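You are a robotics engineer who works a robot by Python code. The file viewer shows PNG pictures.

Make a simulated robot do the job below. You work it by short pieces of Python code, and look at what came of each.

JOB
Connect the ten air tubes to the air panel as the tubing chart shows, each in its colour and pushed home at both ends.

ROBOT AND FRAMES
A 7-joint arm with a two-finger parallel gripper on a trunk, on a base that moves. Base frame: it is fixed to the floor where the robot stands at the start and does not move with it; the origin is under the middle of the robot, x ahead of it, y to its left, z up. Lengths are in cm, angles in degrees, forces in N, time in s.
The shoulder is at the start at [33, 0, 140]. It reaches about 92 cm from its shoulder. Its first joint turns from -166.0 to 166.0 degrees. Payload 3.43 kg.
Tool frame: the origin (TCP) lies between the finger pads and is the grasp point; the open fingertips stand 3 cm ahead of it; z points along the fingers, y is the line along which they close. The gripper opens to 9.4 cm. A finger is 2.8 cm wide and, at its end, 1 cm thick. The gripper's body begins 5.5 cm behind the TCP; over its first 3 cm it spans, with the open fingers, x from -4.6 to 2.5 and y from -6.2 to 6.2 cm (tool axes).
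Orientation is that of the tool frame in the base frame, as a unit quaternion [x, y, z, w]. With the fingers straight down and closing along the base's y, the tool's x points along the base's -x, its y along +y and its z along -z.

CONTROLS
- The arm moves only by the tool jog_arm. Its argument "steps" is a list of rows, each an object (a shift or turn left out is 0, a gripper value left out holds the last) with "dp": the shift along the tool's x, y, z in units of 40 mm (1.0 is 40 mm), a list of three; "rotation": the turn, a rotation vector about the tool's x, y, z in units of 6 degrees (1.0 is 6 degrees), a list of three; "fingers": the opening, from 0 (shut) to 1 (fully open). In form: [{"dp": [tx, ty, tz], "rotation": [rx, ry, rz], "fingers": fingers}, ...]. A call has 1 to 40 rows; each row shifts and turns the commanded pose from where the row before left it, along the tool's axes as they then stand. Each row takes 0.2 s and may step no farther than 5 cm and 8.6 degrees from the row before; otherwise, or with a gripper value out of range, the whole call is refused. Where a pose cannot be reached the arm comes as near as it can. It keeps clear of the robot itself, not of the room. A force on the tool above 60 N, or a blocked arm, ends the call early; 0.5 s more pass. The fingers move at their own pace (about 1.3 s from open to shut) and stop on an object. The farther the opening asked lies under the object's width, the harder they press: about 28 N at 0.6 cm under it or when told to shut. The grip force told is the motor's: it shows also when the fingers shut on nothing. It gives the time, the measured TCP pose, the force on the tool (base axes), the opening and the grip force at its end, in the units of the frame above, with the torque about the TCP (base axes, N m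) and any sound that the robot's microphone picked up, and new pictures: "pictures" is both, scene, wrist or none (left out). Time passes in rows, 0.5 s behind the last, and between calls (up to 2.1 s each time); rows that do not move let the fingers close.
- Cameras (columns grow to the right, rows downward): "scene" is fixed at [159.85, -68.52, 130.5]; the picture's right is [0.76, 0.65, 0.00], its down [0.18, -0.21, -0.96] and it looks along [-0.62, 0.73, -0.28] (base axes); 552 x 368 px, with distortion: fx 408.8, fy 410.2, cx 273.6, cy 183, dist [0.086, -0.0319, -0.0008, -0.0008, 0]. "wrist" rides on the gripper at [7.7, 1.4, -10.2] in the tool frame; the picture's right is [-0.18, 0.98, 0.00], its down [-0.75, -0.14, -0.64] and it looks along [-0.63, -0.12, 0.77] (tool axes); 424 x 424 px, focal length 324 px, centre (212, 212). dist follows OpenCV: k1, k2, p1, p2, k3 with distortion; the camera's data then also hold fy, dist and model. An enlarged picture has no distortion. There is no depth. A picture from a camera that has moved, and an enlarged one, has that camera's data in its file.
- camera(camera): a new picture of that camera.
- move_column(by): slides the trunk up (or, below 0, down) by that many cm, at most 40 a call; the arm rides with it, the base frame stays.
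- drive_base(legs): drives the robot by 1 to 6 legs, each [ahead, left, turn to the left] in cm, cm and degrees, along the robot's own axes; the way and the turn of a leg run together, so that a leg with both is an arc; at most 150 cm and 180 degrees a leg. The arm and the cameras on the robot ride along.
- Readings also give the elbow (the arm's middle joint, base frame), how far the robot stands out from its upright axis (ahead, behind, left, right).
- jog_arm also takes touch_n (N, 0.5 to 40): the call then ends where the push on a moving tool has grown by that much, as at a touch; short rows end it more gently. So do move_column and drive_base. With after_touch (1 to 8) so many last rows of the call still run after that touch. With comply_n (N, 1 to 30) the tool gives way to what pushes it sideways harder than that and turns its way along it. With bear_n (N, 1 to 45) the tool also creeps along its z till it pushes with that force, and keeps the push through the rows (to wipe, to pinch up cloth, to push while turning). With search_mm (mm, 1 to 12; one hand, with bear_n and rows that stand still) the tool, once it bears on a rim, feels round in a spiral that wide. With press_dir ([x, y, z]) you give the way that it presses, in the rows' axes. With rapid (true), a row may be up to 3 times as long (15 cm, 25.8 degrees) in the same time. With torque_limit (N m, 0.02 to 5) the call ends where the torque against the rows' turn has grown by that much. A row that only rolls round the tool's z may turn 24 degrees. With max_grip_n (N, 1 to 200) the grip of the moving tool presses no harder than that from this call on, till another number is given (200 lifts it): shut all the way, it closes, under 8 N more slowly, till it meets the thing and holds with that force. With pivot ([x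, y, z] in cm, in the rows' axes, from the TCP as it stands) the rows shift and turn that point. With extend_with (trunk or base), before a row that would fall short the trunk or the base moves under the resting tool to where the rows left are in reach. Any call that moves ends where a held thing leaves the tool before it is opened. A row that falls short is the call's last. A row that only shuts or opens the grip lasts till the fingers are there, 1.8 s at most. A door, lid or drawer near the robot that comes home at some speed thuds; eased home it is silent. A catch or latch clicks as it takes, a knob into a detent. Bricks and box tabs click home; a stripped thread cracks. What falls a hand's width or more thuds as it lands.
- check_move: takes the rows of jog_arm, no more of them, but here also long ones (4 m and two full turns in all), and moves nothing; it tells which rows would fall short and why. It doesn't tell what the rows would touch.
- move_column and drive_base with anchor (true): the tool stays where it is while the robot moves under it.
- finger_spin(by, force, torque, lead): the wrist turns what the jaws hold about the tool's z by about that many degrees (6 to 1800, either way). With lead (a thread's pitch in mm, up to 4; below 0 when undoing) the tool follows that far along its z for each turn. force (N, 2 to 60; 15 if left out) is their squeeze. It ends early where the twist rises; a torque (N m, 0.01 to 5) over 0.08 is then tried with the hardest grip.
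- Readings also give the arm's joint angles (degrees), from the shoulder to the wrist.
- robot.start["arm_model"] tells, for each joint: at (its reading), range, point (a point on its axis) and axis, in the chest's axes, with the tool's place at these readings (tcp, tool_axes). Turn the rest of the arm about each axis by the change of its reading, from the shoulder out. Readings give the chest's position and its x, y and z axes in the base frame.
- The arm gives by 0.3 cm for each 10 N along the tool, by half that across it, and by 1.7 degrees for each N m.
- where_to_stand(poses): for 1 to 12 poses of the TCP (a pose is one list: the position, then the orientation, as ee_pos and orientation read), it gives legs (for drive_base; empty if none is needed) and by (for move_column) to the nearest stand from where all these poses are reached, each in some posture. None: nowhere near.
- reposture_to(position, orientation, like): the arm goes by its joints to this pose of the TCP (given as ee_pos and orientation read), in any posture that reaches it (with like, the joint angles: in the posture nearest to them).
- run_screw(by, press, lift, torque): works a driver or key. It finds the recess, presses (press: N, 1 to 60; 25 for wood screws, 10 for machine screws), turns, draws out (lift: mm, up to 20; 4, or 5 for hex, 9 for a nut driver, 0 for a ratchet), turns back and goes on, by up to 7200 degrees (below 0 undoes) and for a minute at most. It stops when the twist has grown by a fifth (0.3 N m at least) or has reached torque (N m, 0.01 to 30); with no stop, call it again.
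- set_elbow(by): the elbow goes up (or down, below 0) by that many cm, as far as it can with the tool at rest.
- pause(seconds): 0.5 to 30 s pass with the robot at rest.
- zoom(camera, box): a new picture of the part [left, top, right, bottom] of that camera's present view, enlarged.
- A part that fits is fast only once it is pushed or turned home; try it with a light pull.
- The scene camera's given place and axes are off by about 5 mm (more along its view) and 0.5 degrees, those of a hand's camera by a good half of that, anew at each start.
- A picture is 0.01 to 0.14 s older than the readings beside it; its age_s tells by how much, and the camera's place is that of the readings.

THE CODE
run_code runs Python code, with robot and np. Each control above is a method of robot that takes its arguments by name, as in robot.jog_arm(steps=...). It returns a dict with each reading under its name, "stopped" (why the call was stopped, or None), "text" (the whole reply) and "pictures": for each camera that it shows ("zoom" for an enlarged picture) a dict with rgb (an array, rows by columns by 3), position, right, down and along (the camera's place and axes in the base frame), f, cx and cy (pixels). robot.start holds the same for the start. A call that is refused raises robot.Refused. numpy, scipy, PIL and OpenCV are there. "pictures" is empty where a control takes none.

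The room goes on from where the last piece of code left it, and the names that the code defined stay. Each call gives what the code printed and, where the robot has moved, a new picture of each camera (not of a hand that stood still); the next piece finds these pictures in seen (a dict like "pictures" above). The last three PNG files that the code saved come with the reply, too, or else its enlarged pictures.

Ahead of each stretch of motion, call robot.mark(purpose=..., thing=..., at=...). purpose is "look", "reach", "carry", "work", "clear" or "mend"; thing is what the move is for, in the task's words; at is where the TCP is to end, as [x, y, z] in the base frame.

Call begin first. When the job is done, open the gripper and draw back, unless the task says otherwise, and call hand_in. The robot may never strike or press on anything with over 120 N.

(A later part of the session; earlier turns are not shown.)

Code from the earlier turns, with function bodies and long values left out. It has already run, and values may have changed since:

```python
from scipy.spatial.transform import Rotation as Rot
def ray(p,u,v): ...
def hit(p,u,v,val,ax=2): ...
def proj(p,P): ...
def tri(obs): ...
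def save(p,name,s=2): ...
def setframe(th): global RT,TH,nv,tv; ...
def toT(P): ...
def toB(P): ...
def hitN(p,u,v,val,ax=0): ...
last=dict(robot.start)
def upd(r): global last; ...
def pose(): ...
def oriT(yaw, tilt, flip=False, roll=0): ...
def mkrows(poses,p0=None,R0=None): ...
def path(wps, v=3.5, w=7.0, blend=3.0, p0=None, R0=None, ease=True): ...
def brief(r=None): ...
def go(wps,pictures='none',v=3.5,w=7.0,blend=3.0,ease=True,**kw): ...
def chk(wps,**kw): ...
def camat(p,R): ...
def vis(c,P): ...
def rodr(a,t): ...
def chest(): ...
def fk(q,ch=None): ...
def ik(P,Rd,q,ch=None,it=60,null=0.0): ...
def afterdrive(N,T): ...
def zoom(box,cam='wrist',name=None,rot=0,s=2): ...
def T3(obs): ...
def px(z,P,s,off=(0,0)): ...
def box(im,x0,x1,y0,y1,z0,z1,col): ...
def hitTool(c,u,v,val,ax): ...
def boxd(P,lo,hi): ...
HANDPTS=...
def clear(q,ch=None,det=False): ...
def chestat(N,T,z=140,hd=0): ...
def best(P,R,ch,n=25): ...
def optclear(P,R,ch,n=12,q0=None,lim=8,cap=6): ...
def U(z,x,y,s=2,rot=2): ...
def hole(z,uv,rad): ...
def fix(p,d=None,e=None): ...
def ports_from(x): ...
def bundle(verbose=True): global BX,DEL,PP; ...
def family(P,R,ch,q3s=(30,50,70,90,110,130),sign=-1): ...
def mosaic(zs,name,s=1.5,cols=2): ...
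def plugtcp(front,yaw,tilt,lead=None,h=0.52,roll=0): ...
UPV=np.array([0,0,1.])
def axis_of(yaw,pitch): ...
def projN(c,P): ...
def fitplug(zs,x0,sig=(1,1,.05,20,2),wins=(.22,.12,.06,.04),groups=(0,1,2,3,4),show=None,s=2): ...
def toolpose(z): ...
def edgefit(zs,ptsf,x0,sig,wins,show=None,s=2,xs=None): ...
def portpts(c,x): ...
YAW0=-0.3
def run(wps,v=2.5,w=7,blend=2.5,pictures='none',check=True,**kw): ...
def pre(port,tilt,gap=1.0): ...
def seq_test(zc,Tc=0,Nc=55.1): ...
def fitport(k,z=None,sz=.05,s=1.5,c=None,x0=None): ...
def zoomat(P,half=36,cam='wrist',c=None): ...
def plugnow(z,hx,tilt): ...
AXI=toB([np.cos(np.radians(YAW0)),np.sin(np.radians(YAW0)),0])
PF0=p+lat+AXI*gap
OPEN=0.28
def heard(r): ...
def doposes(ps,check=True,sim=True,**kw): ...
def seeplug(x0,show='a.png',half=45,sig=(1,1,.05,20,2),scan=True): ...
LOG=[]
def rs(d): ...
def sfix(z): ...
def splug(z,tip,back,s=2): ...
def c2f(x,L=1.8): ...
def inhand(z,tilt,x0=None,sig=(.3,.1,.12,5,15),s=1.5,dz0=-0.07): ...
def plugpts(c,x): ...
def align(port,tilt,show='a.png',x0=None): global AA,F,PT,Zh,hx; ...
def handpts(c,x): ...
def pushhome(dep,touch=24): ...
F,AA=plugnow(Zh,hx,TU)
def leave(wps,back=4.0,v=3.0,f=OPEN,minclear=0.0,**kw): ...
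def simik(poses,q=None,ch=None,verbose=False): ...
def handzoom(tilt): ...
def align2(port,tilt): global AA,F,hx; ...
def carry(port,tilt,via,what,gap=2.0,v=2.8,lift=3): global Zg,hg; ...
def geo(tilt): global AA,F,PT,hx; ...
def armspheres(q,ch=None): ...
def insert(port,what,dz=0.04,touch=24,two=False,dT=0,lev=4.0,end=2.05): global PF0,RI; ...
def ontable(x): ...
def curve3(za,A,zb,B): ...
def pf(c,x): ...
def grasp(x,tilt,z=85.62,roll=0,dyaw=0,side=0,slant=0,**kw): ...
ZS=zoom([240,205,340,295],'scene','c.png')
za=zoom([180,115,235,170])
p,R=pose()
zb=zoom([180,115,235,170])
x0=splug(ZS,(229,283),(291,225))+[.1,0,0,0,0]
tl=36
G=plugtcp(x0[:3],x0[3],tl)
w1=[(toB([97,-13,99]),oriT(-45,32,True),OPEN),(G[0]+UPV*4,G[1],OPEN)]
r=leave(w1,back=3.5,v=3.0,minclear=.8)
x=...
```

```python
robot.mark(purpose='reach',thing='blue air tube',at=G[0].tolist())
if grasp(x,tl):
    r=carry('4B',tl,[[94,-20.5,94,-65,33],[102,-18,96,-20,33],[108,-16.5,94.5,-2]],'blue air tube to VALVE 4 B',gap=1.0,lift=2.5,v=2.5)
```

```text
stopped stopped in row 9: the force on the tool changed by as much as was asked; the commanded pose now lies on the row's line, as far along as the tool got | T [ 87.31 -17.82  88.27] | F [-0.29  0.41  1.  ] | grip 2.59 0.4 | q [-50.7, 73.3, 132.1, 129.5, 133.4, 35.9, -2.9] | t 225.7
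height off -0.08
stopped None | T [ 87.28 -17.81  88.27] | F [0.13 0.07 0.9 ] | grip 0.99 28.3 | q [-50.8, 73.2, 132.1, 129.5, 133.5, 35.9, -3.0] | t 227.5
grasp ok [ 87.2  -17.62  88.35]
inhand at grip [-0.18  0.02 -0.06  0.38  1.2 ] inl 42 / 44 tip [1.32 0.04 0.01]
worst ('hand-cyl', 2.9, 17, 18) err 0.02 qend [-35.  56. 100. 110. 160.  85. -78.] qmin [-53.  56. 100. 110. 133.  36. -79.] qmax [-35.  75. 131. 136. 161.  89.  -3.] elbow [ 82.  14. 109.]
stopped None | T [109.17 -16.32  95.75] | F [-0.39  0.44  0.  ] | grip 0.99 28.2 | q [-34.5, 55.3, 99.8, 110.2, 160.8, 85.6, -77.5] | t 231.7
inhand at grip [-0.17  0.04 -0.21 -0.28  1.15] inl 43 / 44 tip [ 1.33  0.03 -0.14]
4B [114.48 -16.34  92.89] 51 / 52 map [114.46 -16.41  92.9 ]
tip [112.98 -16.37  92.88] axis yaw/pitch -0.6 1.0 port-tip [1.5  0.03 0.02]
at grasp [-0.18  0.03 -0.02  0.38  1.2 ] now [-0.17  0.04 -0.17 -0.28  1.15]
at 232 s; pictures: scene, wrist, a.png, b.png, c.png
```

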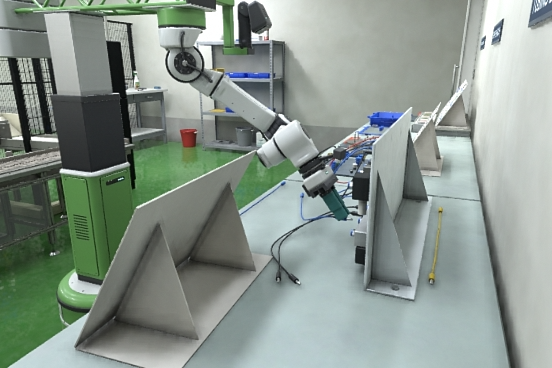

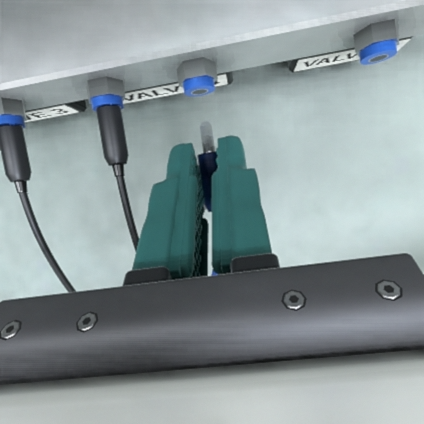

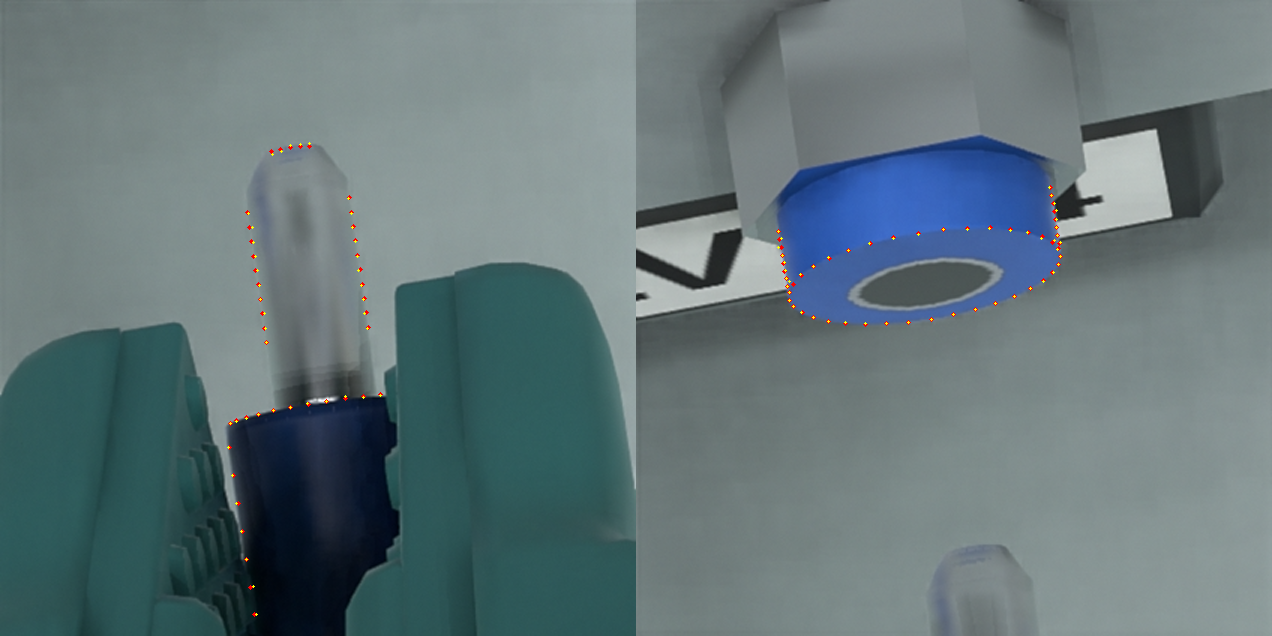

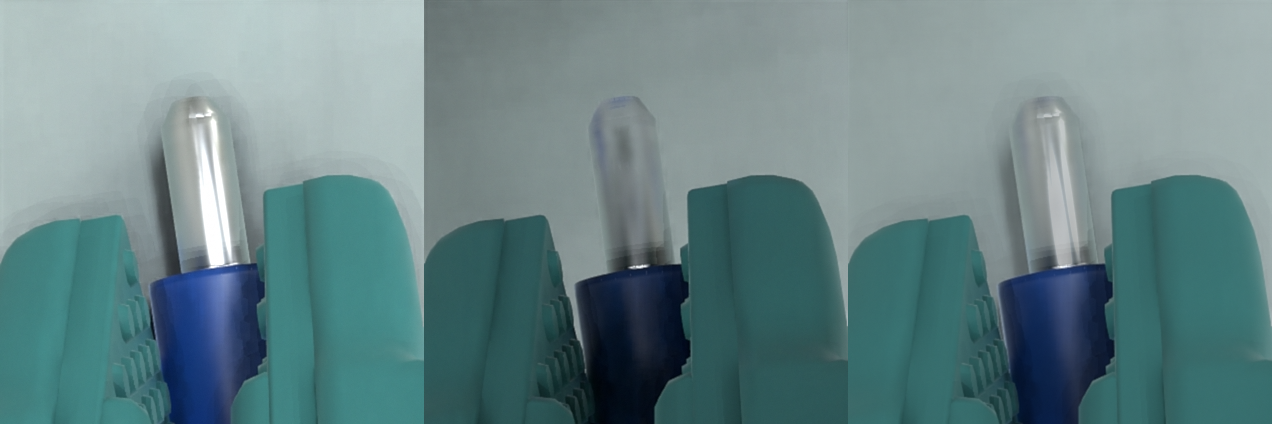

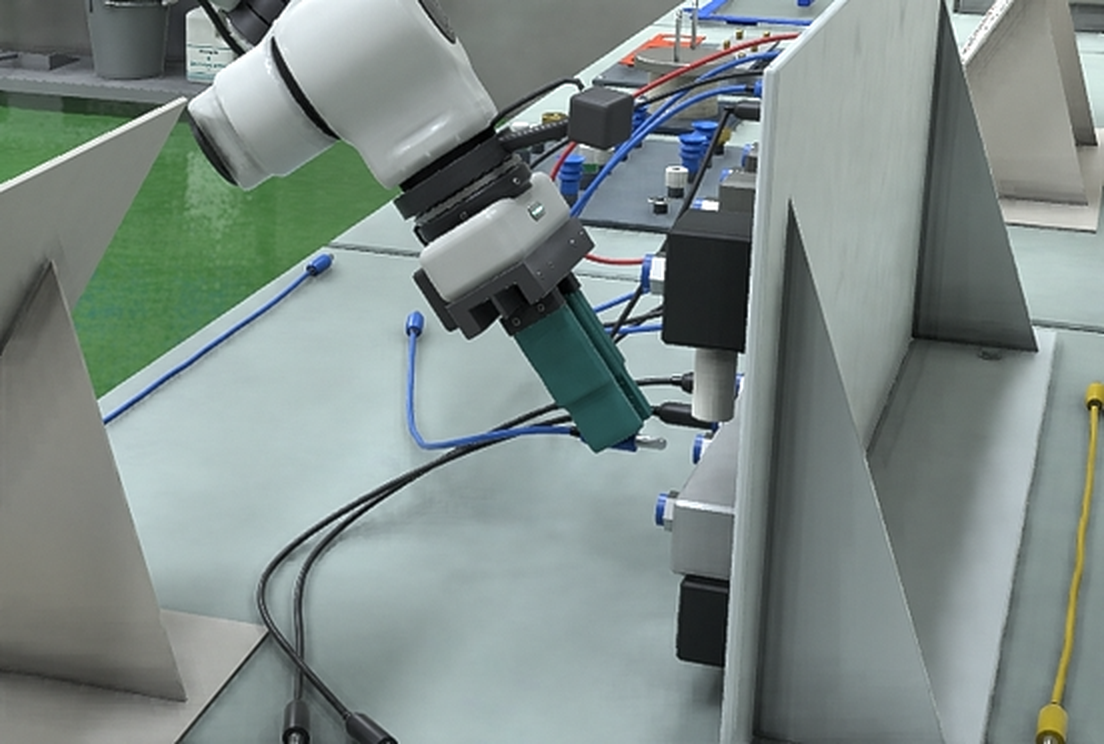

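```python
import inspect
def insert(port,what,dz=0.04,touch=28,two=False,dT=0,lev=4.0,end=2.15):
    global PF0,RI
    p,R=pose();tip=toB(F+1.5*AA);a=toB(AA);ax=np.cross(a,AXI);ang=np.degrees(np.arcsin(np.linalg.norm(ax)))
    rv=ax/np.linalg.norm(ax)*ang*(1 if ang>lev else 0);M=Rot.from_rotvec(rv,degrees=True);RI=M*R
    tgt=toB(PT+[0,dT,dz]);gap=(tgt-tip)@AXI
    PF0=tgt+M.apply(p-tip)
    robot.mark(purpose='work',thing=what,at=(PF0+AXI*1.5).tolist())
    ps=[]
    n=int(np.ceil(np.linalg.norm(rv)/3.5))
    for i in range(1,n+1):
        t=i/n;Mi=Rot.from_rotvec(rv*t,degrees=True);ps.append((tip*(1-t)+(tgt-AXI*min(gap,0.7))*t+Mi.apply(p-tip),Mi*R,None))
    ds=[s for s in (-1.3,-0.8,-0.4) if s>(-gap+.1 if n==0 else -.6)]+[-0.15,0.05,0.25,0.5]
    d2=[0.8,1.1,1.4,1.7,1.95,end-.05,end]
    ps+=[(PF0+AXI*s,RI,None) for s in (ds+[.72] if two else ds+d2)]
    c=robot.check_move(steps=mkrows(ps))
    if 'every row' not in c['text']: print(c['text']);return None
    r=upd(robot.jog_arm(steps=mkrows(ps),touch_n=8 if two else touch));brief(r)
    dep=(pose()[0]-PF0)@AXI
    if two:
        print('first stage depth',round(dep,2),heard(r))
        if dep<0.3 or r['stopped']: return False
        p,_=pose();adj=UPV*np.clip((last['contact_force'][2]-.6)*.025,-.08,.08)
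        r=upd(robot.jog_arm(steps=mkrows([(p+adj+AXI*(s-.72),RI,None) for s in [1.0,1.3,1.6,1.9,end-.05,end]],p,RI),touch_n=touch));brief(r)
    dep=(pose()[0]-PF0)@AXI;ok=any('snap' in h for h in heard(r))
    print(port,heard(r),'depth',round(dep,2),toT(pose()[0]-PF0),'M',last['moment']);LOG.append((port,ok,round(dep,2)))
    return ok
ok=insert('4B','blue air tube into VALVE 4 B',dz=0.01)
zoom([170,105,245,180],name='a.png')
ZS=zoom([225,170,345,260],'scene','c.png')
```

```text
stopped None | T [111.99 -16.34  95.78] | F [-21.94   5.89   1.6 ] | grip 0.99 28.2 | q [-31.7, 57.7, 97.3, 104.4, 156.6, 82.5, -75.8] | t 234.8
4B ['heard: snap'] depth 1.31 [ 1.31 -0.05  0.  ] M [-0.05, 0.49, 0.07]
at 235 s; pictures: scene, wrist, a.png, c.png
```

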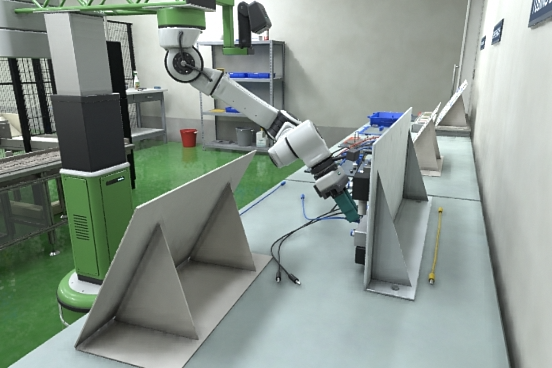

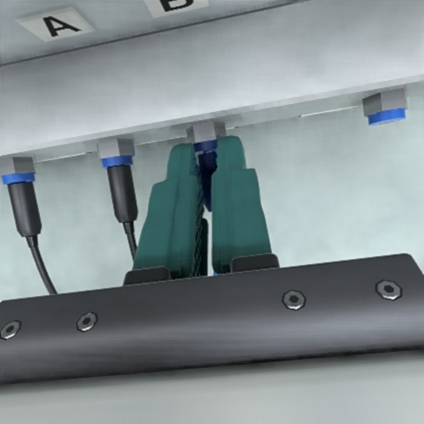

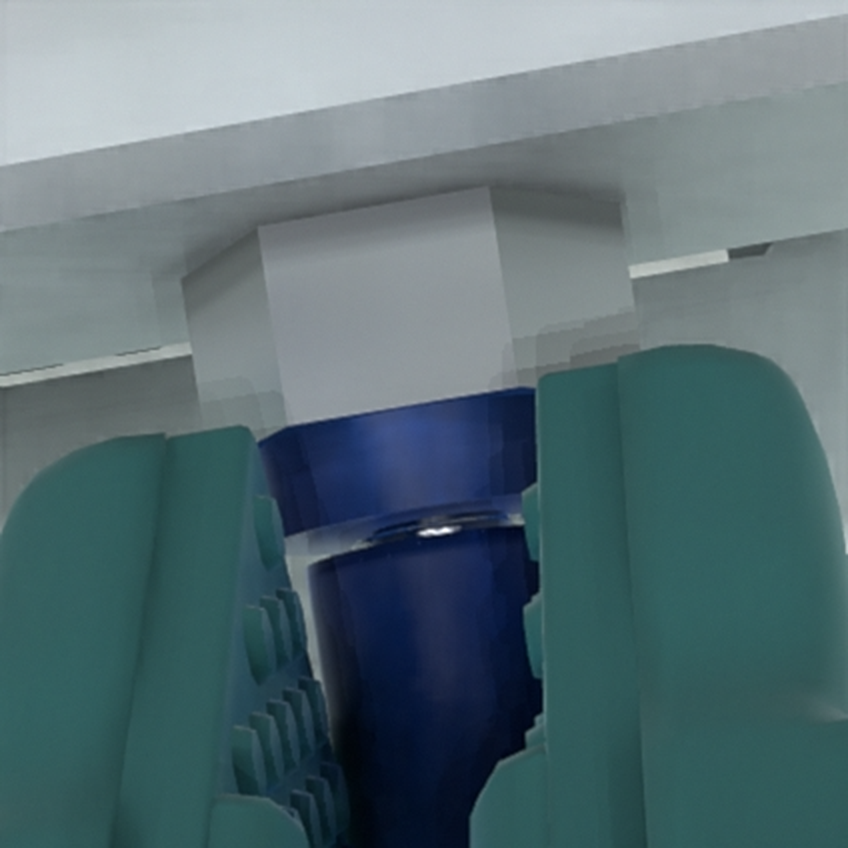

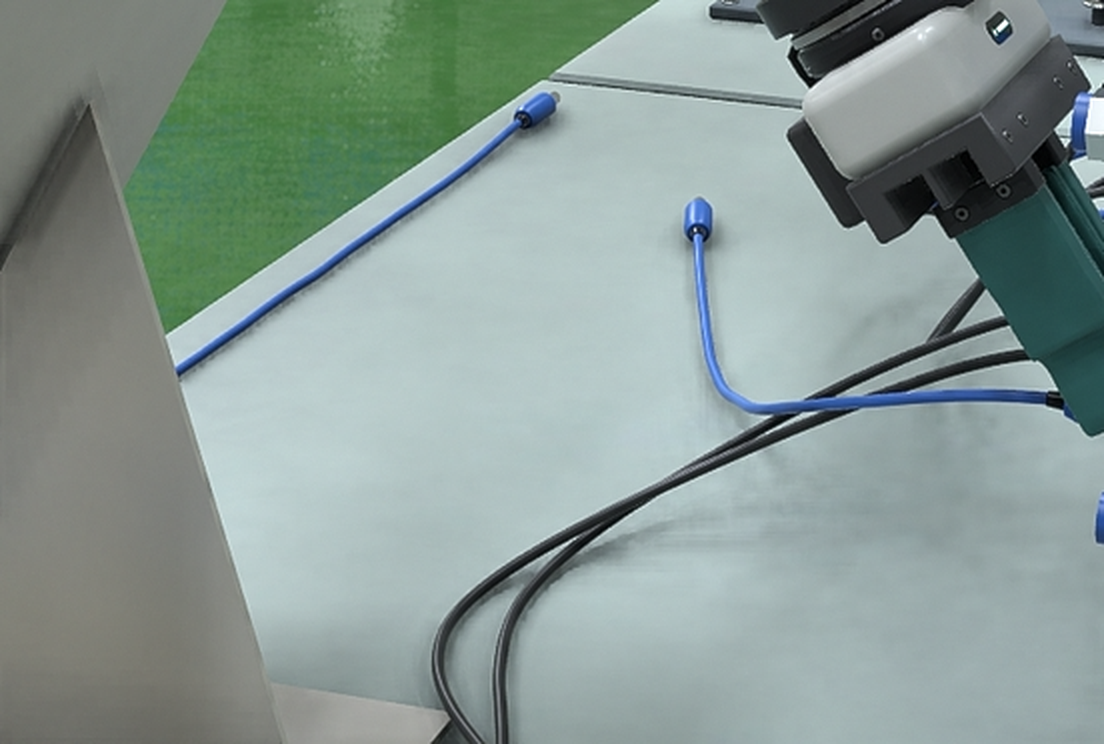

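```python
def sh(R,v): return (R.inv().apply(v)/4).tolist()
p,R=pose();comp=-np.array(last['contact_force'])@AXI*0.036
robot.mark(purpose='mend',thing='blue air tube in VALVE 4 B, push fully home',at=(p-AXI*.3).tolist())
r=upd(robot.jog_arm(steps=[{'dp':sh(RI,-AXI*comp)},{'fingers':0.19},{'dp':sh(RI,-AXI*.4)},{'dp':[0,0,0]},{'fingers':0.0}]));brief(r);print((pose()[0]-PF0)@AXI)
za=zoom([170,105,245,180])
r=upd(robot.jog_arm(steps=[{'dp':sh(RI,AXI*d)} for d in(.25,.22,.18,.1,.03)],touch_n=28));brief(r);print(heard(r),(pose()[0]-PF0)@AXI)
zb=zoom([170,105,245,180]);mosaic([za,zb],'a.png',1.5)
```

```text
stopped None | T [111.67 -16.39  95.76] | F [-0.31 -0.32  0.3 ] | grip 0.99 27.7 | q [-32.6, 57.0, 98.2, 105.7, 158.8, 82.6, -76.5] | t 236.6
0.9902931502497846
stopped None | T [111.75 -16.47  95.84] | F [-17.91   3.69   2.1 ] | grip 0.99 28.0 | q [-32.0, 57.3, 97.6, 105.1, 157.6, 83.0, -76.2] | t 238.0
[] 1.0713050406099602
at 238 s; pictures: scene, wrist, a.png
```

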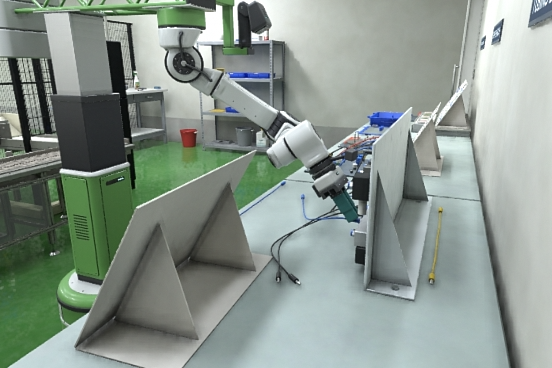

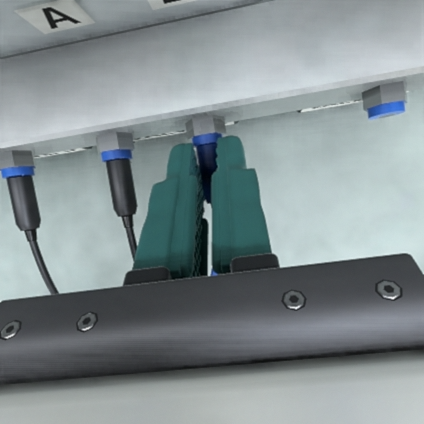

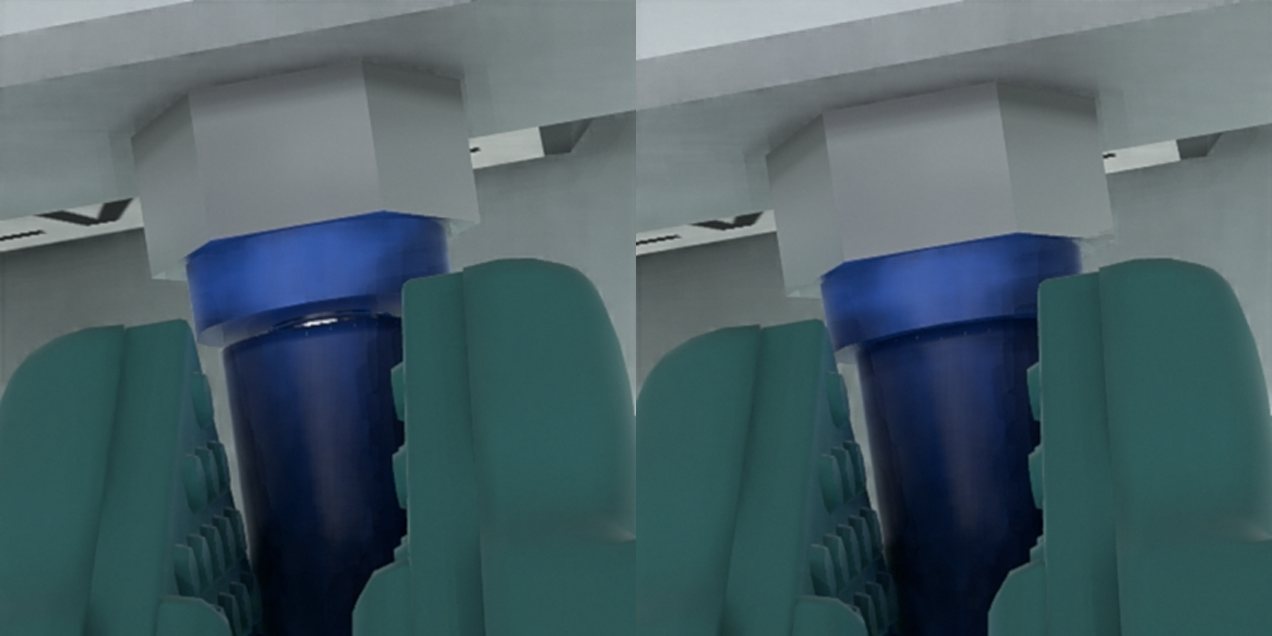

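```python
def plugtcp(front,yaw,tilt,lead=None,h=0.52,roll=0):
    R=oriT(yaw,tilt,True,roll);a=toB([np.cos(np.radians(yaw)),np.sin(np.radians(yaw)),0]);th=np.radians(tilt)
    if lead is None: lead=np.interp(tilt,[0,12,25,36,45],[0.35,0.33,0.2,0.08,-0.1])
    upv=oriT(yaw,0,True,roll).apply([0,0,-1])
    low=toB(front)-a*(lead+2.8*np.cos(th))-upv*h
    return low-R.apply([-1.4,0,3]),R
x0=np.array([75.4,-17,85.62,-90,0]);tl=36;G=plugtcp(x0[:3],x0[3],tl);p,R=pose()
for up in (0,5,8):
    ch=chestat(55.1,0,130.7+up);p1=p+UPV*up;print('up',up)
    w1=[(toB([97,-15,99]),oriT(-25,28,True),OPEN),(toB([83,-14,95]),oriT(-70,30,True),OPEN),(G[0]+UPV*3,G[1],OPEN),(G[0],G[1],OPEN)]
    q=simik(path(w1,p0=p1,R0=RI),ch=ch)
    w2=[(*plugtcp(w[:3],w[3],w[4]),None) for w in [[78,-16,89,-85,32],[90,-10,93,-55,24],[102,-4,96,-18,28],[108,-2,94.5,-2,36],[114.6,-1.8,93,0,36]]]
    q=simik(path(w2,p0=G[0],R0=G[1]),q,ch=ch)
```

```text
up 0
worst ('hand-cyl', 1.6, 0, 17) err 1.43 qend [-72.  65. 147. 144. 151.  47.   0.] qmin [-72.  57.  99. 108. 149.  45. -75.] qmax [-34.  72. 147. 147. 158.  86.   0.] elbow [ 67.  30. 112.]
worst ('hand-cyl', 0.6, 17, 18) err 0.97 qend [-54.  56. 102. 112. 157.  75. -64.] qmin [-72.  56. 102. 112. 141.  50. -64.] qmax [-54.  68. 146. 147. 159.  81.  -2.] elbow [ 76.  22. 110.]
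up 5
worst ('hand-cyl', 4.7, 0, 17) err 3.57 qend [-80.  57. 147. 137. 148.  49.  13.] qmin [-80.  56. 100. 108. 148.  44. -75.] qmax [-34.  70. 147. 141. 159.  83.  13.] elbow [ 62.  29. 113.]
worst ('hand-cyl', 0.6, 17, 18) err 1.63 qend [-55.  49. 102. 106. 163.  71. -60.] qmin [-82.  39. 102. 106. 146.  53. -60.] qmax [-55.  56. 147. 141. 164.  86.  13.] elbow [ 74.  20. 111.]
up 8
worst ('hand-cyl', 4.8, 0, 17) err 4.89 qend [-84.  53. 147. 132. 146.  49.  20.] qmin [-84.  53. 100. 107. 146.  42. -75.] qmax [-34.  68. 147. 136. 162.  82.  20.] elbow [ 60.  27. 114.]
worst ('hand-cyl', 0.6, 17, 18) err 3.33 qend [-54.  53. 109. 102. 164.  65. -66.] qmin [-87.  32. 108. 102. 146.  53. -66.] qmax [-54.  53. 147. 137. 164.  85.  19.] elbow [ 75.  21. 115.]
at 238 s; pictures: none, as the robot has not moved
```

```python
ch=chestat(50,5,130.7);p,R=pose();p1=p+RI.apply([0,0,-3.5])+UPV+toB([-5.1,5,0]);q0=ik(p1,RI,last['joint angles'],ch)[0]
w1=[(toB([85,-14,96]),oriT(-65,30,True),OPEN),(G[0]+UPV*3.5,G[1],OPEN),(G[0],G[1],OPEN)]
q=simik(path(w1,p0=p1,R0=RI),q0,ch=ch)
w2=[(*plugtcp(w[:3],w[3],w[4]),None) for w in [[78,-16,89,-85,32],[90,-10,93,-55,26],[102,-4,96,-18,30],[108,-2,94.5,-2,36],[114.6,-1.8,93,0,36]]]
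q=simik(path(w2,p0=G[0],R0=G[1]),q,ch=ch)
print('--P')
for roll in (-55,55):
    GP=plugtcp(PP['P']+[-.1,0,.13],YAW0,32,lead=.25,h=.7,roll=roll);print(roll,toT(GP[0]),toT(GP[1].apply([0,0,1])))
GP=plugtcp(PP['P']+[-.1,0,.13],YAW0,32,lead=.25,h=.7,roll=-55)
w3=[(toB([104,-2,101]),oriT(0,36,True),OPEN),(toB([96,5,112]),oriT(0,28,True),OPEN),(toB([98,28,112]),oriT(0,28,True,-20),OPEN),(GP[0]+GP[1].apply([0,0,-9]),GP[1],OPEN),(GP[0],GP[1],OPEN)]
q=simik(path(w3,p0=w2[-1][0],R0=w2[-1][1]),q,ch=ch)
S,_,_=armspheres(q,ch);print(S[17:])
print(np.array([toT(GP[0]+GP[1].apply(h)) for h in HANDPTS]))
```

```text
worst ('hand-table', 5.5, 15, 16) err 0.02 qend [-56.  66. 139. 136. 148.  44. -10.] qmin [-56.  58.  98. 114. 143.  44. -76.] qmax [-34.  69. 139. 141. 157.  88. -10.] elbow [ 71.  31. 113.]
worst ('hand-cyl', 0.6, 17, 18) err 0.01 qend [-41.  62. 100. 101. 153.  71. -70.] qmin [-56.  61. 100. 101. 139.  46. -71.] qmax [-41.  71. 137. 140. 155.  77. -12.] elbow [ 77.  24. 113.]
--P
-55 [111.56  28.08  94.52] [ 0.53 -0.7  -0.49]
55 [111.54  23.84  94.52] [ 0.53  0.69 -0.49]
worst ('hand-cyl', 1.7, 0, 24) err 0.02 qend [-59.  56.  62.  58.  76.  68.   5.] qmin [-85.  56.  62.  58.  75.  68. -74.] qmax [-42.  70. 101. 139. 153.  97.   5.] elbow [ 69.  30. 111.]
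[[101.2   38.92 109.92   4.6 ]
 [101.2   38.92 109.92   4.7 ]
 [100.76  42.38 104.48   4.7 ]
 [100.76  42.38 104.48   4.4 ]
 [102.47  40.11 102.9    4.4 ]
 [104.18  37.84 101.33   4.4 ]]
[[106.47  33.49  92.55]
 [103.58  37.33  95.23]
 [106.46  30.8   96.4 ]
 [103.56  34.64  99.08]
 [106.44  28.1  100.25]
 [103.55  31.94 102.93]
 [110.89  35.73  94.13]
 [108.    39.56  96.81]
 [110.88  33.03  97.98]
 [107.98  36.87 100.66]
 [110.86  30.34 101.83]
 [107.97  34.17 104.51]
 [104.5   31.15  94.81]
 [102.13  34.29  97.  ]
 [104.49  29.43  97.26]
 [102.12  32.57  99.45]
 [114.72  38.44 101.74]
 [115.17  40.95 103.99]
 [111.39  39.13 101.63]
 [111.84  41.64 103.88]
 [114.18  36.25 104.29]
 [114.63  38.77 106.54]
 [110.85  36.95 104.18]
 [111.3   39.46 106.43]]
at 238 s; pictures: none, as the robot has not moved
```

```python
robot.mark(purpose='clear',thing='blue air tube in VALVE 4 B',at=(p+RI.apply([0,0,-3.5])+UPV).tolist())
r=leave([],back=3.5,v=2.0)
robot.mark(purpose='reach',thing='blue air tube',at=G[0].tolist())
r=upd(robot.drive_base(legs=[[-5.1,5,0]]));brief(r);print(toT(last['chest position']))
r=doposes(path([(toB([85,-14,96]),oriT(-65,30,True),OPEN),(G[0]+UPV*3.5,G[1],OPEN)],v=3,blend=2.5))
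plugpts.ahead=False
if r: x=ontable(seeplug(x0,sig=(1,1,.3,20,4),half=50));print(x)
```

```text
Traceback (most recent call last):
  File "code101", line 3, in <module>
    r=leave([],back=3.5,v=2.0)
  File "code71", line 8, in leave
    ps=path([(out,R,f)]+wps,v=v,blend=2.5,p0=p,R0=R);simik(ps[4:])
                                                     ~~~~~^^^^^^^^
  File "code71", line 23, in simik
    Q=np.array(Q);simik.worst=worst;print('worst',worst,'err',round(err,2),'qend',q.round(),'qmin',Q.min(0).round(),'qmax',Q.max(0).round(),'elbow',toT(pts[3]).round());return q
                                                                                                   ~~~~~^^^
ValueError: zero-size array to reduction operation minimum which has no identity
at 238 s; pictures: none, as the robot has not moved
```

```python
def leave(wps,back=4.0,v=3.0,f=OPEN,minclear=0.0,up=1.0,**kw):
    p,R=pose();R=RI;comp=max(0,-np.array(last['contact_force'])@AXI)*0.034
    out=p+R.apply([0,0,-back])+UPV*up
    ps=path([(out,R,f)]+wps,v=v,blend=2.5,p0=p,R0=R);simik(ps[min(2,len(ps)-1):])
    if simik.worst[1]<minclear: print('too near');return None
    c=robot.check_move(steps=mkrows(ps if len(ps)<=40 else ps[1::2][:39]+ps[-1:],p,R))
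    if 'every row' not in c['text']: print(c['text']);return None
    rows=[{'dp':(R.inv().apply(-AXI*comp)/4).tolist()},{'fingers':f}]+mkrows(ps,p,R)
    while rows:
        ch_,rows=rows[:40],rows[40:];r=upd(robot.jog_arm(steps=ch_,**kw))
        if heard(r): print(heard(r))
        if r['stopped']: break
    brief(r);return r
r=leave([],back=3.5,v=2.0)
if r and not r['stopped']:
    robot.mark(purpose='reach',thing='blue air tube',at=G[0].tolist())
    r=upd(robot.drive_base(legs=[[-5.1,5,0]]));brief(r);print(toT(last['chest position']))
    r=doposes(path([(toB([85,-14,96]),oriT(-65,30,True),OPEN),(G[0]+UPV*3.5,G[1],OPEN)],v=3,blend=2.5))
    plugpts.ahead=False
    if r: x=ontable(seeplug(x0,sig=(1,1,.3,20,4),half=50));print(x)
```

```text
worst ('hand-cyl', 4.3, 0, 1) err 0.0 qend [-33.  59.  96. 113. 157.  89. -77.] qmin [-33.  59.  96. 113. 157.  89. -77.] qmax [-33.  59.  96. 113. 157.  89. -77.] elbow [ 83.  14. 111.]
stopped None | T [109.65 -16.39  99.47] | F [ 0.41  0.29 -0.2 ] | grip 2.59 0.0 | q [-33.4, 58.2, 96.1, 112.7, 156.8, 89.1, -77.1] | t 239.9
stopped None | T [104.68 -11.41  99.58] | F [-0.04  0.54  0.5 ] | grip 2.59 0.0 | q [-33.3, 58.2, 96.1, 112.6, 156.9, 89.1, -77.1] | t 241.1
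[ 49.88   4.82 130.25]
worst ('hand-cyl', 8.9, 0, 15) err 0.02 qend [-56.  69. 135. 142. 144.  47. -11.] qmin [-56.  58.  97. 114. 142.  47. -75.] qmax [-35.  69. 135. 142. 157.  88. -11.] elbow [ 71.  31. 115.]
stopped None | T [ 75.43 -14.05  91.84] | F [-0.02  0.95  0.1 ] | grip 2.59 0.0 | q [-56.2, 68.9, 135.1, 141.8, 144.8, 46.9, -10.9] | t 244.4
plug [ 75.47 -16.95  85.5  -90.39   0.45] 67 / 75
[ 75.46 -16.95  85.55 -90.39   0.45]
at 244 s; pictures: scene, wrist, a.png
```

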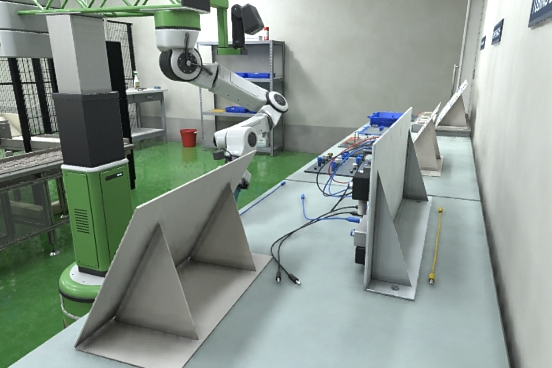

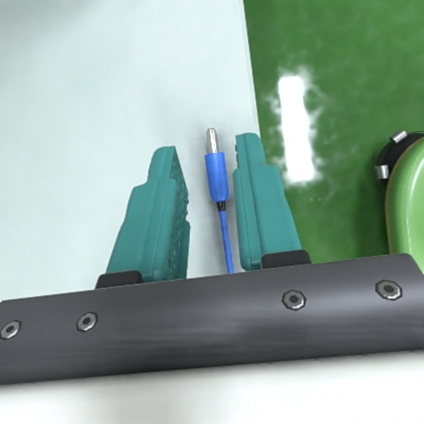

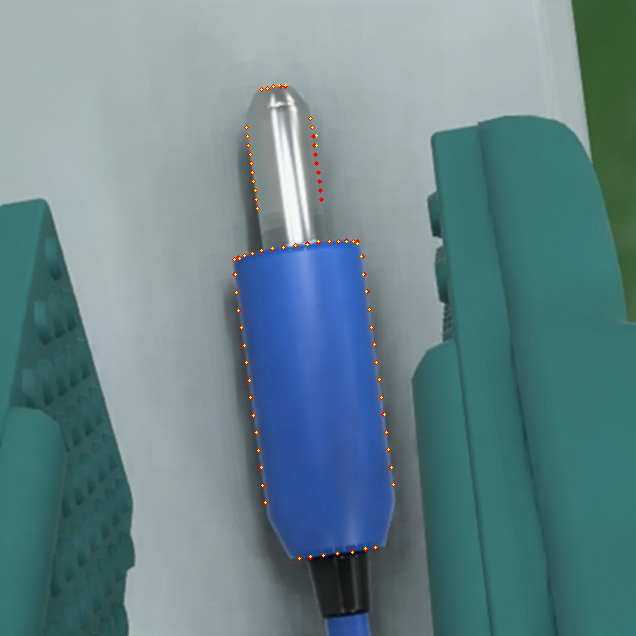

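```python
robot.mark(purpose='reach',thing='blue air tube',at=G[0].tolist())
if grasp(x,tl):
    r=carry('3A',tl,[[85,-16.5,92,-72,29],[97,-12.5,96,-40,28],[107,-6,96,-8,34],[110.5,-2.3,94.8,0,36]],'blue air tube to VALVE 3 A',gap=1.0,lift=1.5,v=2.5)
```

```text
stopped stopped in row 9: the force on the tool changed by as much as was asked; the commanded pose now lies on the row's line, as far along as the tool got | T [ 75.6  -14.16  88.22] | F [-0.33 -0.73  1.3 ] | grip 2.59 0.0 | q [-57.6, 64.8, 137.3, 137.3, 145.4, 46.6, -6.3] | t 247.2
height off -0.13
stopped None | T [ 75.53 -13.9   88.23] | F [-0.32  0.31  1.  ] | grip 1.05 27.7 | q [-57.7, 65.0, 137.4, 137.5, 145.4, 46.6, -6.2] | t 248.2
grasp ok [ 75.48 -13.97  88.35]
inhand at grip [ 0.11  0.01  0.03  1.41 -7.6 ] inl 41 / 44 tip [ 1.58  0.09 -0.41]
worst ('hand-cyl', 3.1, 18, 19) err 0.02 qend [-45.  59.  99. 106. 156.  76. -68.] qmin [-58.  59.  99. 106. 138.  47. -69.] qmax [-45.  67. 136. 140. 156.  81.  -7.] elbow [ 75.  24. 110.]
stopped None | T [109.08  -1.93  95.74] | F [-0.51  0.05  0.2 ] | grip 1.0 27.9 | q [-44.6, 58.1, 98.9, 106.4, 156.0, 75.5, -67.4] | t 252.4
inhand at grip [ 0.17  0.05 -0.18 -0.44  2.89] inl 44 / 44 tip [ 1.66  0.02 -0.02]
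3A [114.61  -1.81  92.79] 51 / 52 map [114.54  -1.8   92.9 ]
tip [113.61  -2.11  92.94] axis yaw/pitch -1.0 3.0 port-tip [ 1.    0.31 -0.15]
at grasp [ 0.1   0.05 -0.21  1.41 -7.6 ] now [ 0.17  0.03 -0.09 -0.44  2.89]
at 252 s; pictures: scene, wrist, a.png, b.png, c.png
```

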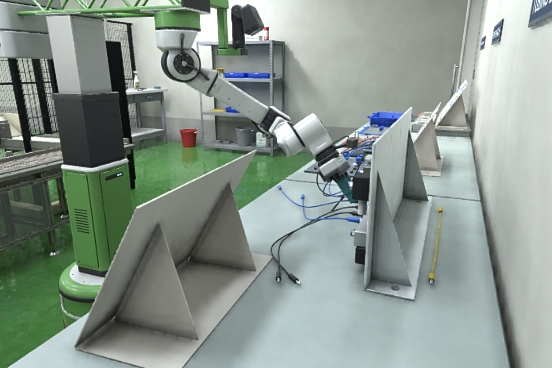

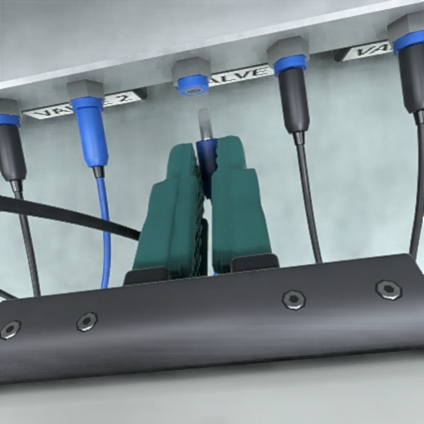

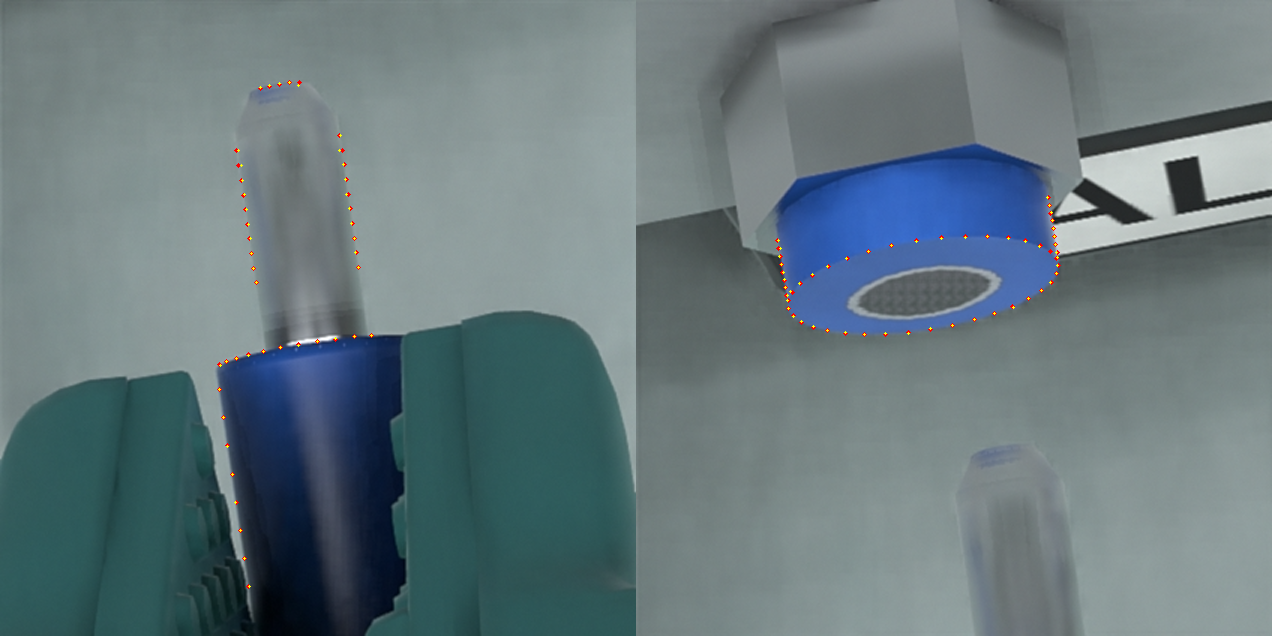

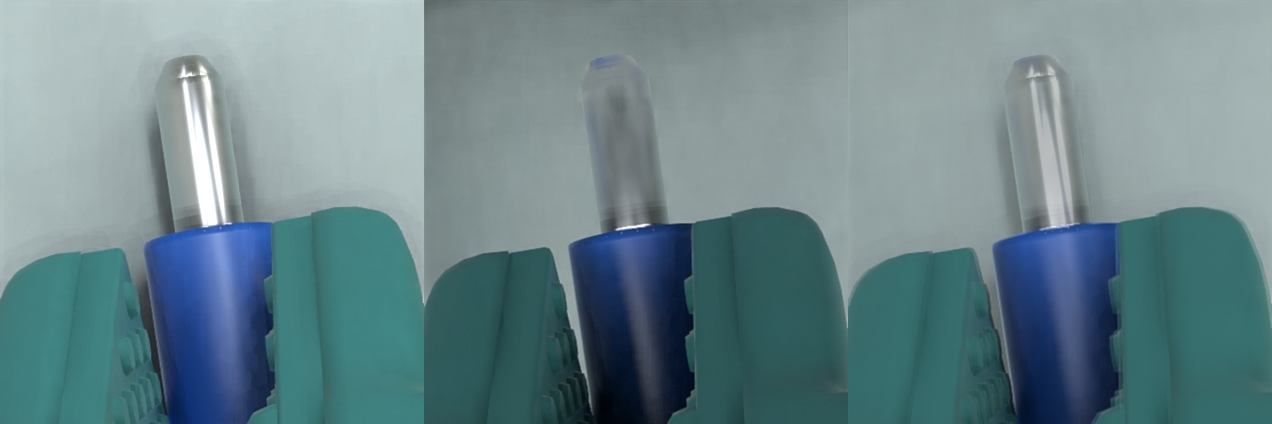

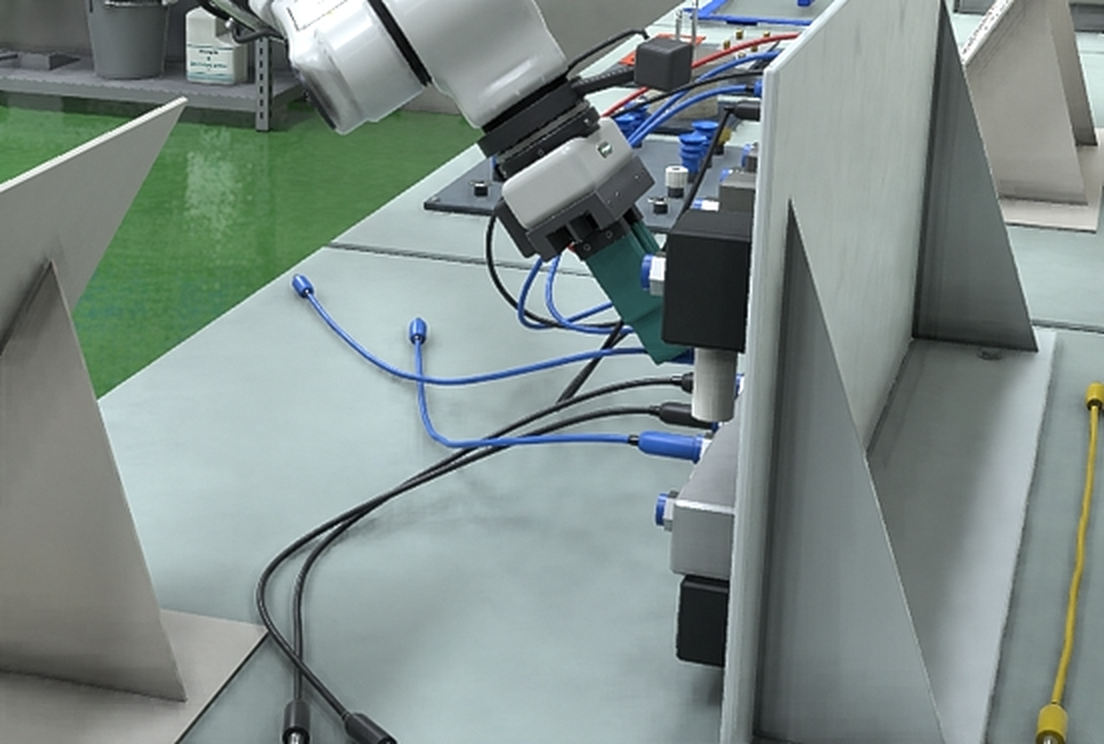

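```python
import inspect
ok=insert('3A','blue air tube into VALVE 3 A',dz=0.1,lev=6)
print(ok)
```

```text
stopped None | T [111.65  -1.62  95.73] | F [-15.37   1.75   2.7 ] | grip 1.0 28.2 | q [-41.5, 60.2, 97.2, 100.6, 152.2, 72.9, -66.0] | t 255.1
3A ['heard: snap'] depth 1.57 [1.57 0.01 0.04] M [-0.09, 0.38, 0.07]
True
at 255 s; pictures: scene, wrist
```

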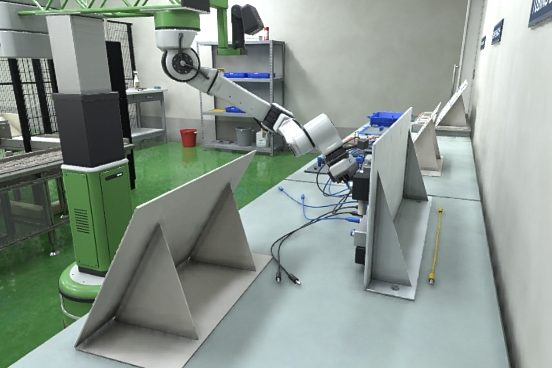

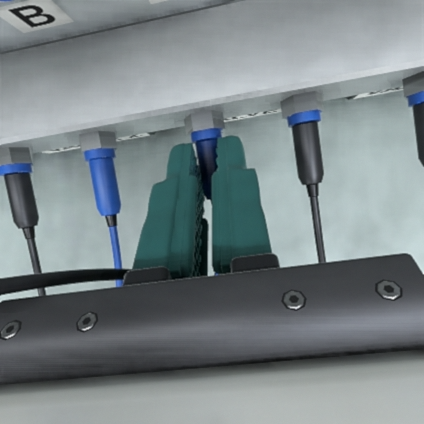

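```python
z=zoom([130,90,330,240],'wrist','a.png')
ZS=zoom([260,160,360,300],'scene','b.png')
print(ZS['rgb'].shape, last['joint angles'])
```

```text
(372, 552, 3) [-41.5, 60.2, 97.2, 100.6, 152.2, 72.9, -66.0]
at 255 s; pictures: a.png, b.png
```

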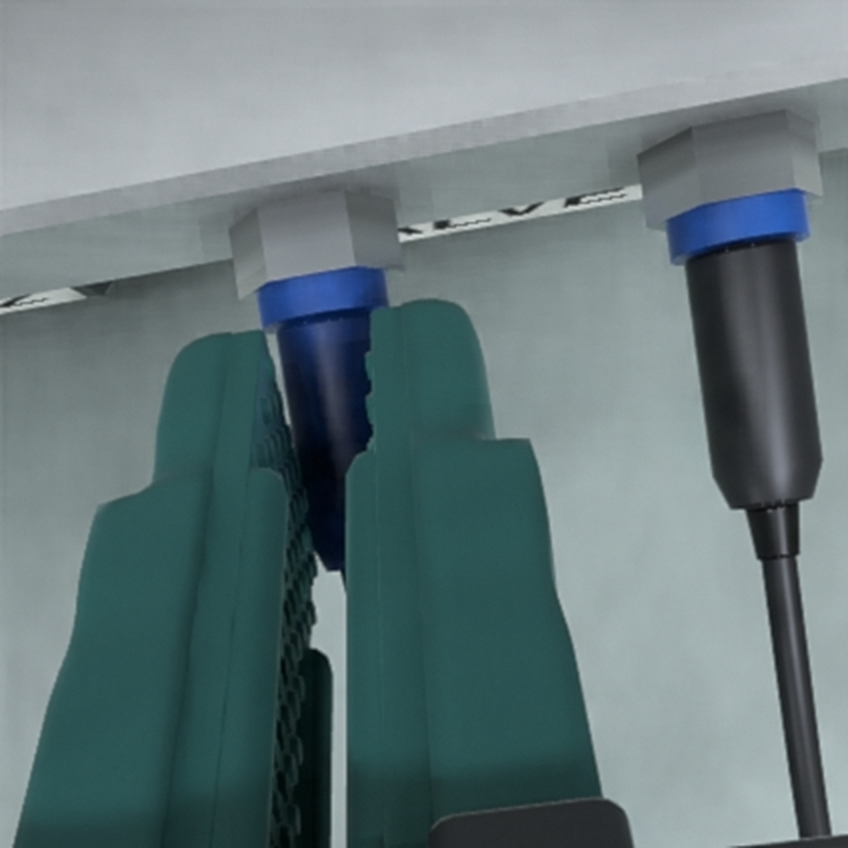

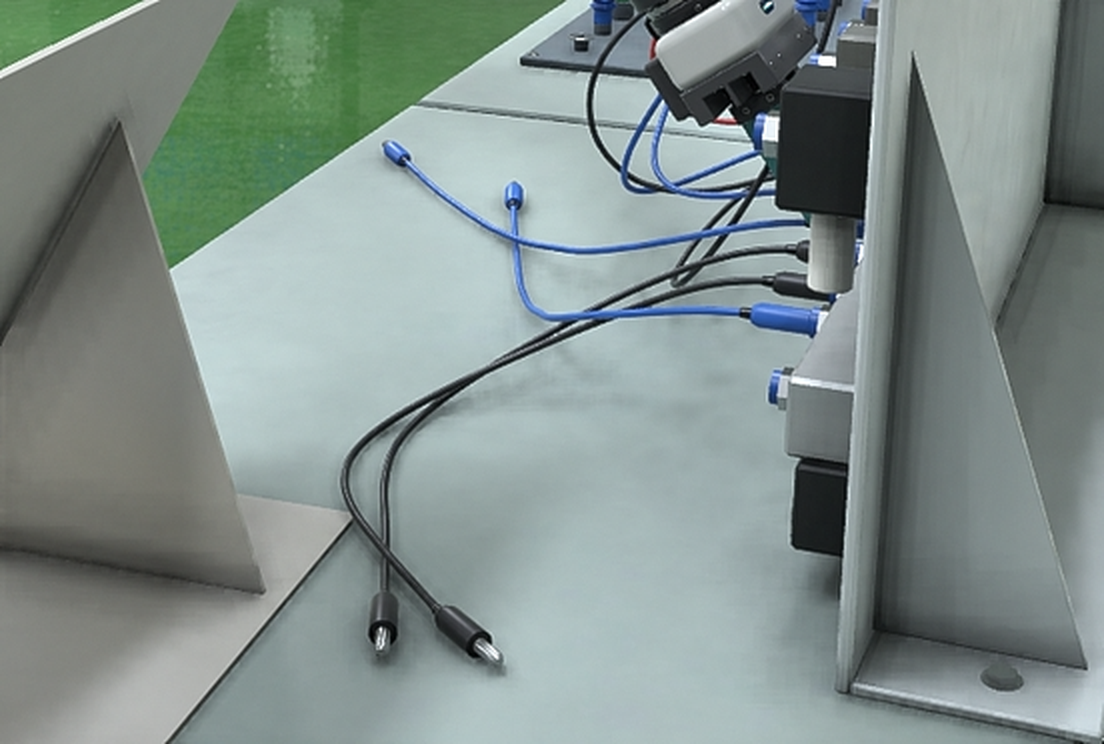

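```python
ZS=zoom([288,178,324,202],'scene','b.png')
GP=plugtcp(PP['P']+[-.1,0,.13],YAW0,32,lead=.25,h=.7,roll=-55)
print(toT(GP[0]),PP['P'],YAW0)
p,R=pose()
out=p+RI.apply([0,0,-4])+UPV*1
wp=[(toB([104,-2,101]),oriT(0,36,True),OPEN),(toB([96,5,112]),oriT(0,28,True),OPEN),(toB([98,28,112]),oriT(0,28,True,-20),OPEN),(GP[0]+GP[1].apply([0,0,-9]),GP[1],OPEN),(GP[0]+GP[1].apply([0,0,-4]),GP[1],OPEN)]
ps=path([(out,R,OPEN)]+wp,v=3,blend=2.5)
simik(ps[2:]);print(len(ps),[toT(w[0]).round(1) for w in wp])
```

```text
[111.56  28.08  94.52] [114.68  25.95  92.9 ] -0.3
worst ('hand-cyl', 5.6, 23, 24) err 0.01 qend [-63.  55.  59.  62.  78.  73.   3.] qmin [-83.  55.  59.  62.  77.  73. -71.] qmax [-46.  67.  98. 140. 153. 100.   3.] elbow [ 67.  31. 111.]
26 [array([104.,  -2., 101.]), array([ 96.,   5., 112.]), array([ 98.,  28., 112.]), array([106.8,  34.4,  98.9]), array([109.5,  30.9,  96.5])]
at 255 s; pictures: b.png
```

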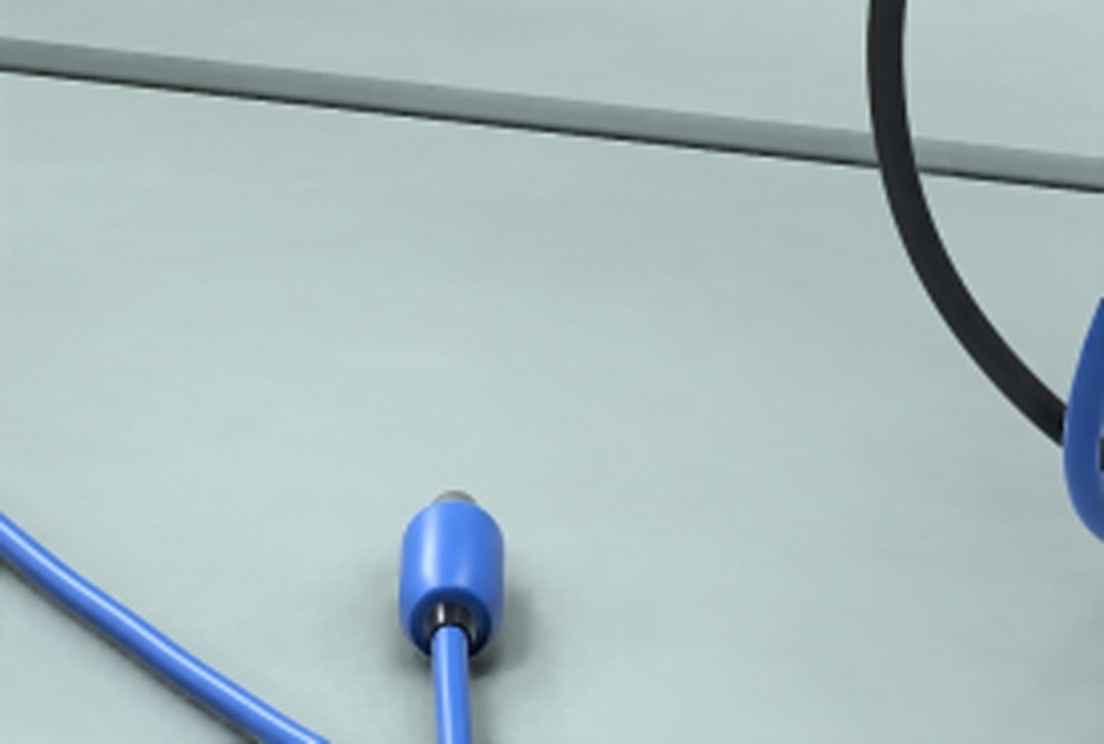

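```python
robot.mark(purpose='mend',thing='red air tube at P (1 mm short of home)',at=GP[0].tolist())
r=leave(wp,back=4,v=3,minclear=1)
z=zoomat(toB(PP['P']-[1.5,0,0]),60);save(z['rgb'],'a.png',2)
```

```text
worst ('hand-cyl', 5.6, 23, 24) err 0.01 qend [-63.  55.  59.  62.  78.  73.   3.] qmin [-83.  55.  59.  62.  77.  73. -71.] qmax [-46.  67.  98. 140. 153. 100.   3.] elbow [ 67.  31. 111.]
stopped None | T [109.42  30.78  96.51] | F [0.25 0.13 0.3 ] | grip 2.63 0.4 | q [-63.5, 56.6, 61.5, 62.3, 76.2, 71.5, 2.1] | t 261.5
at 262 s; pictures: scene, wrist, a.png
```

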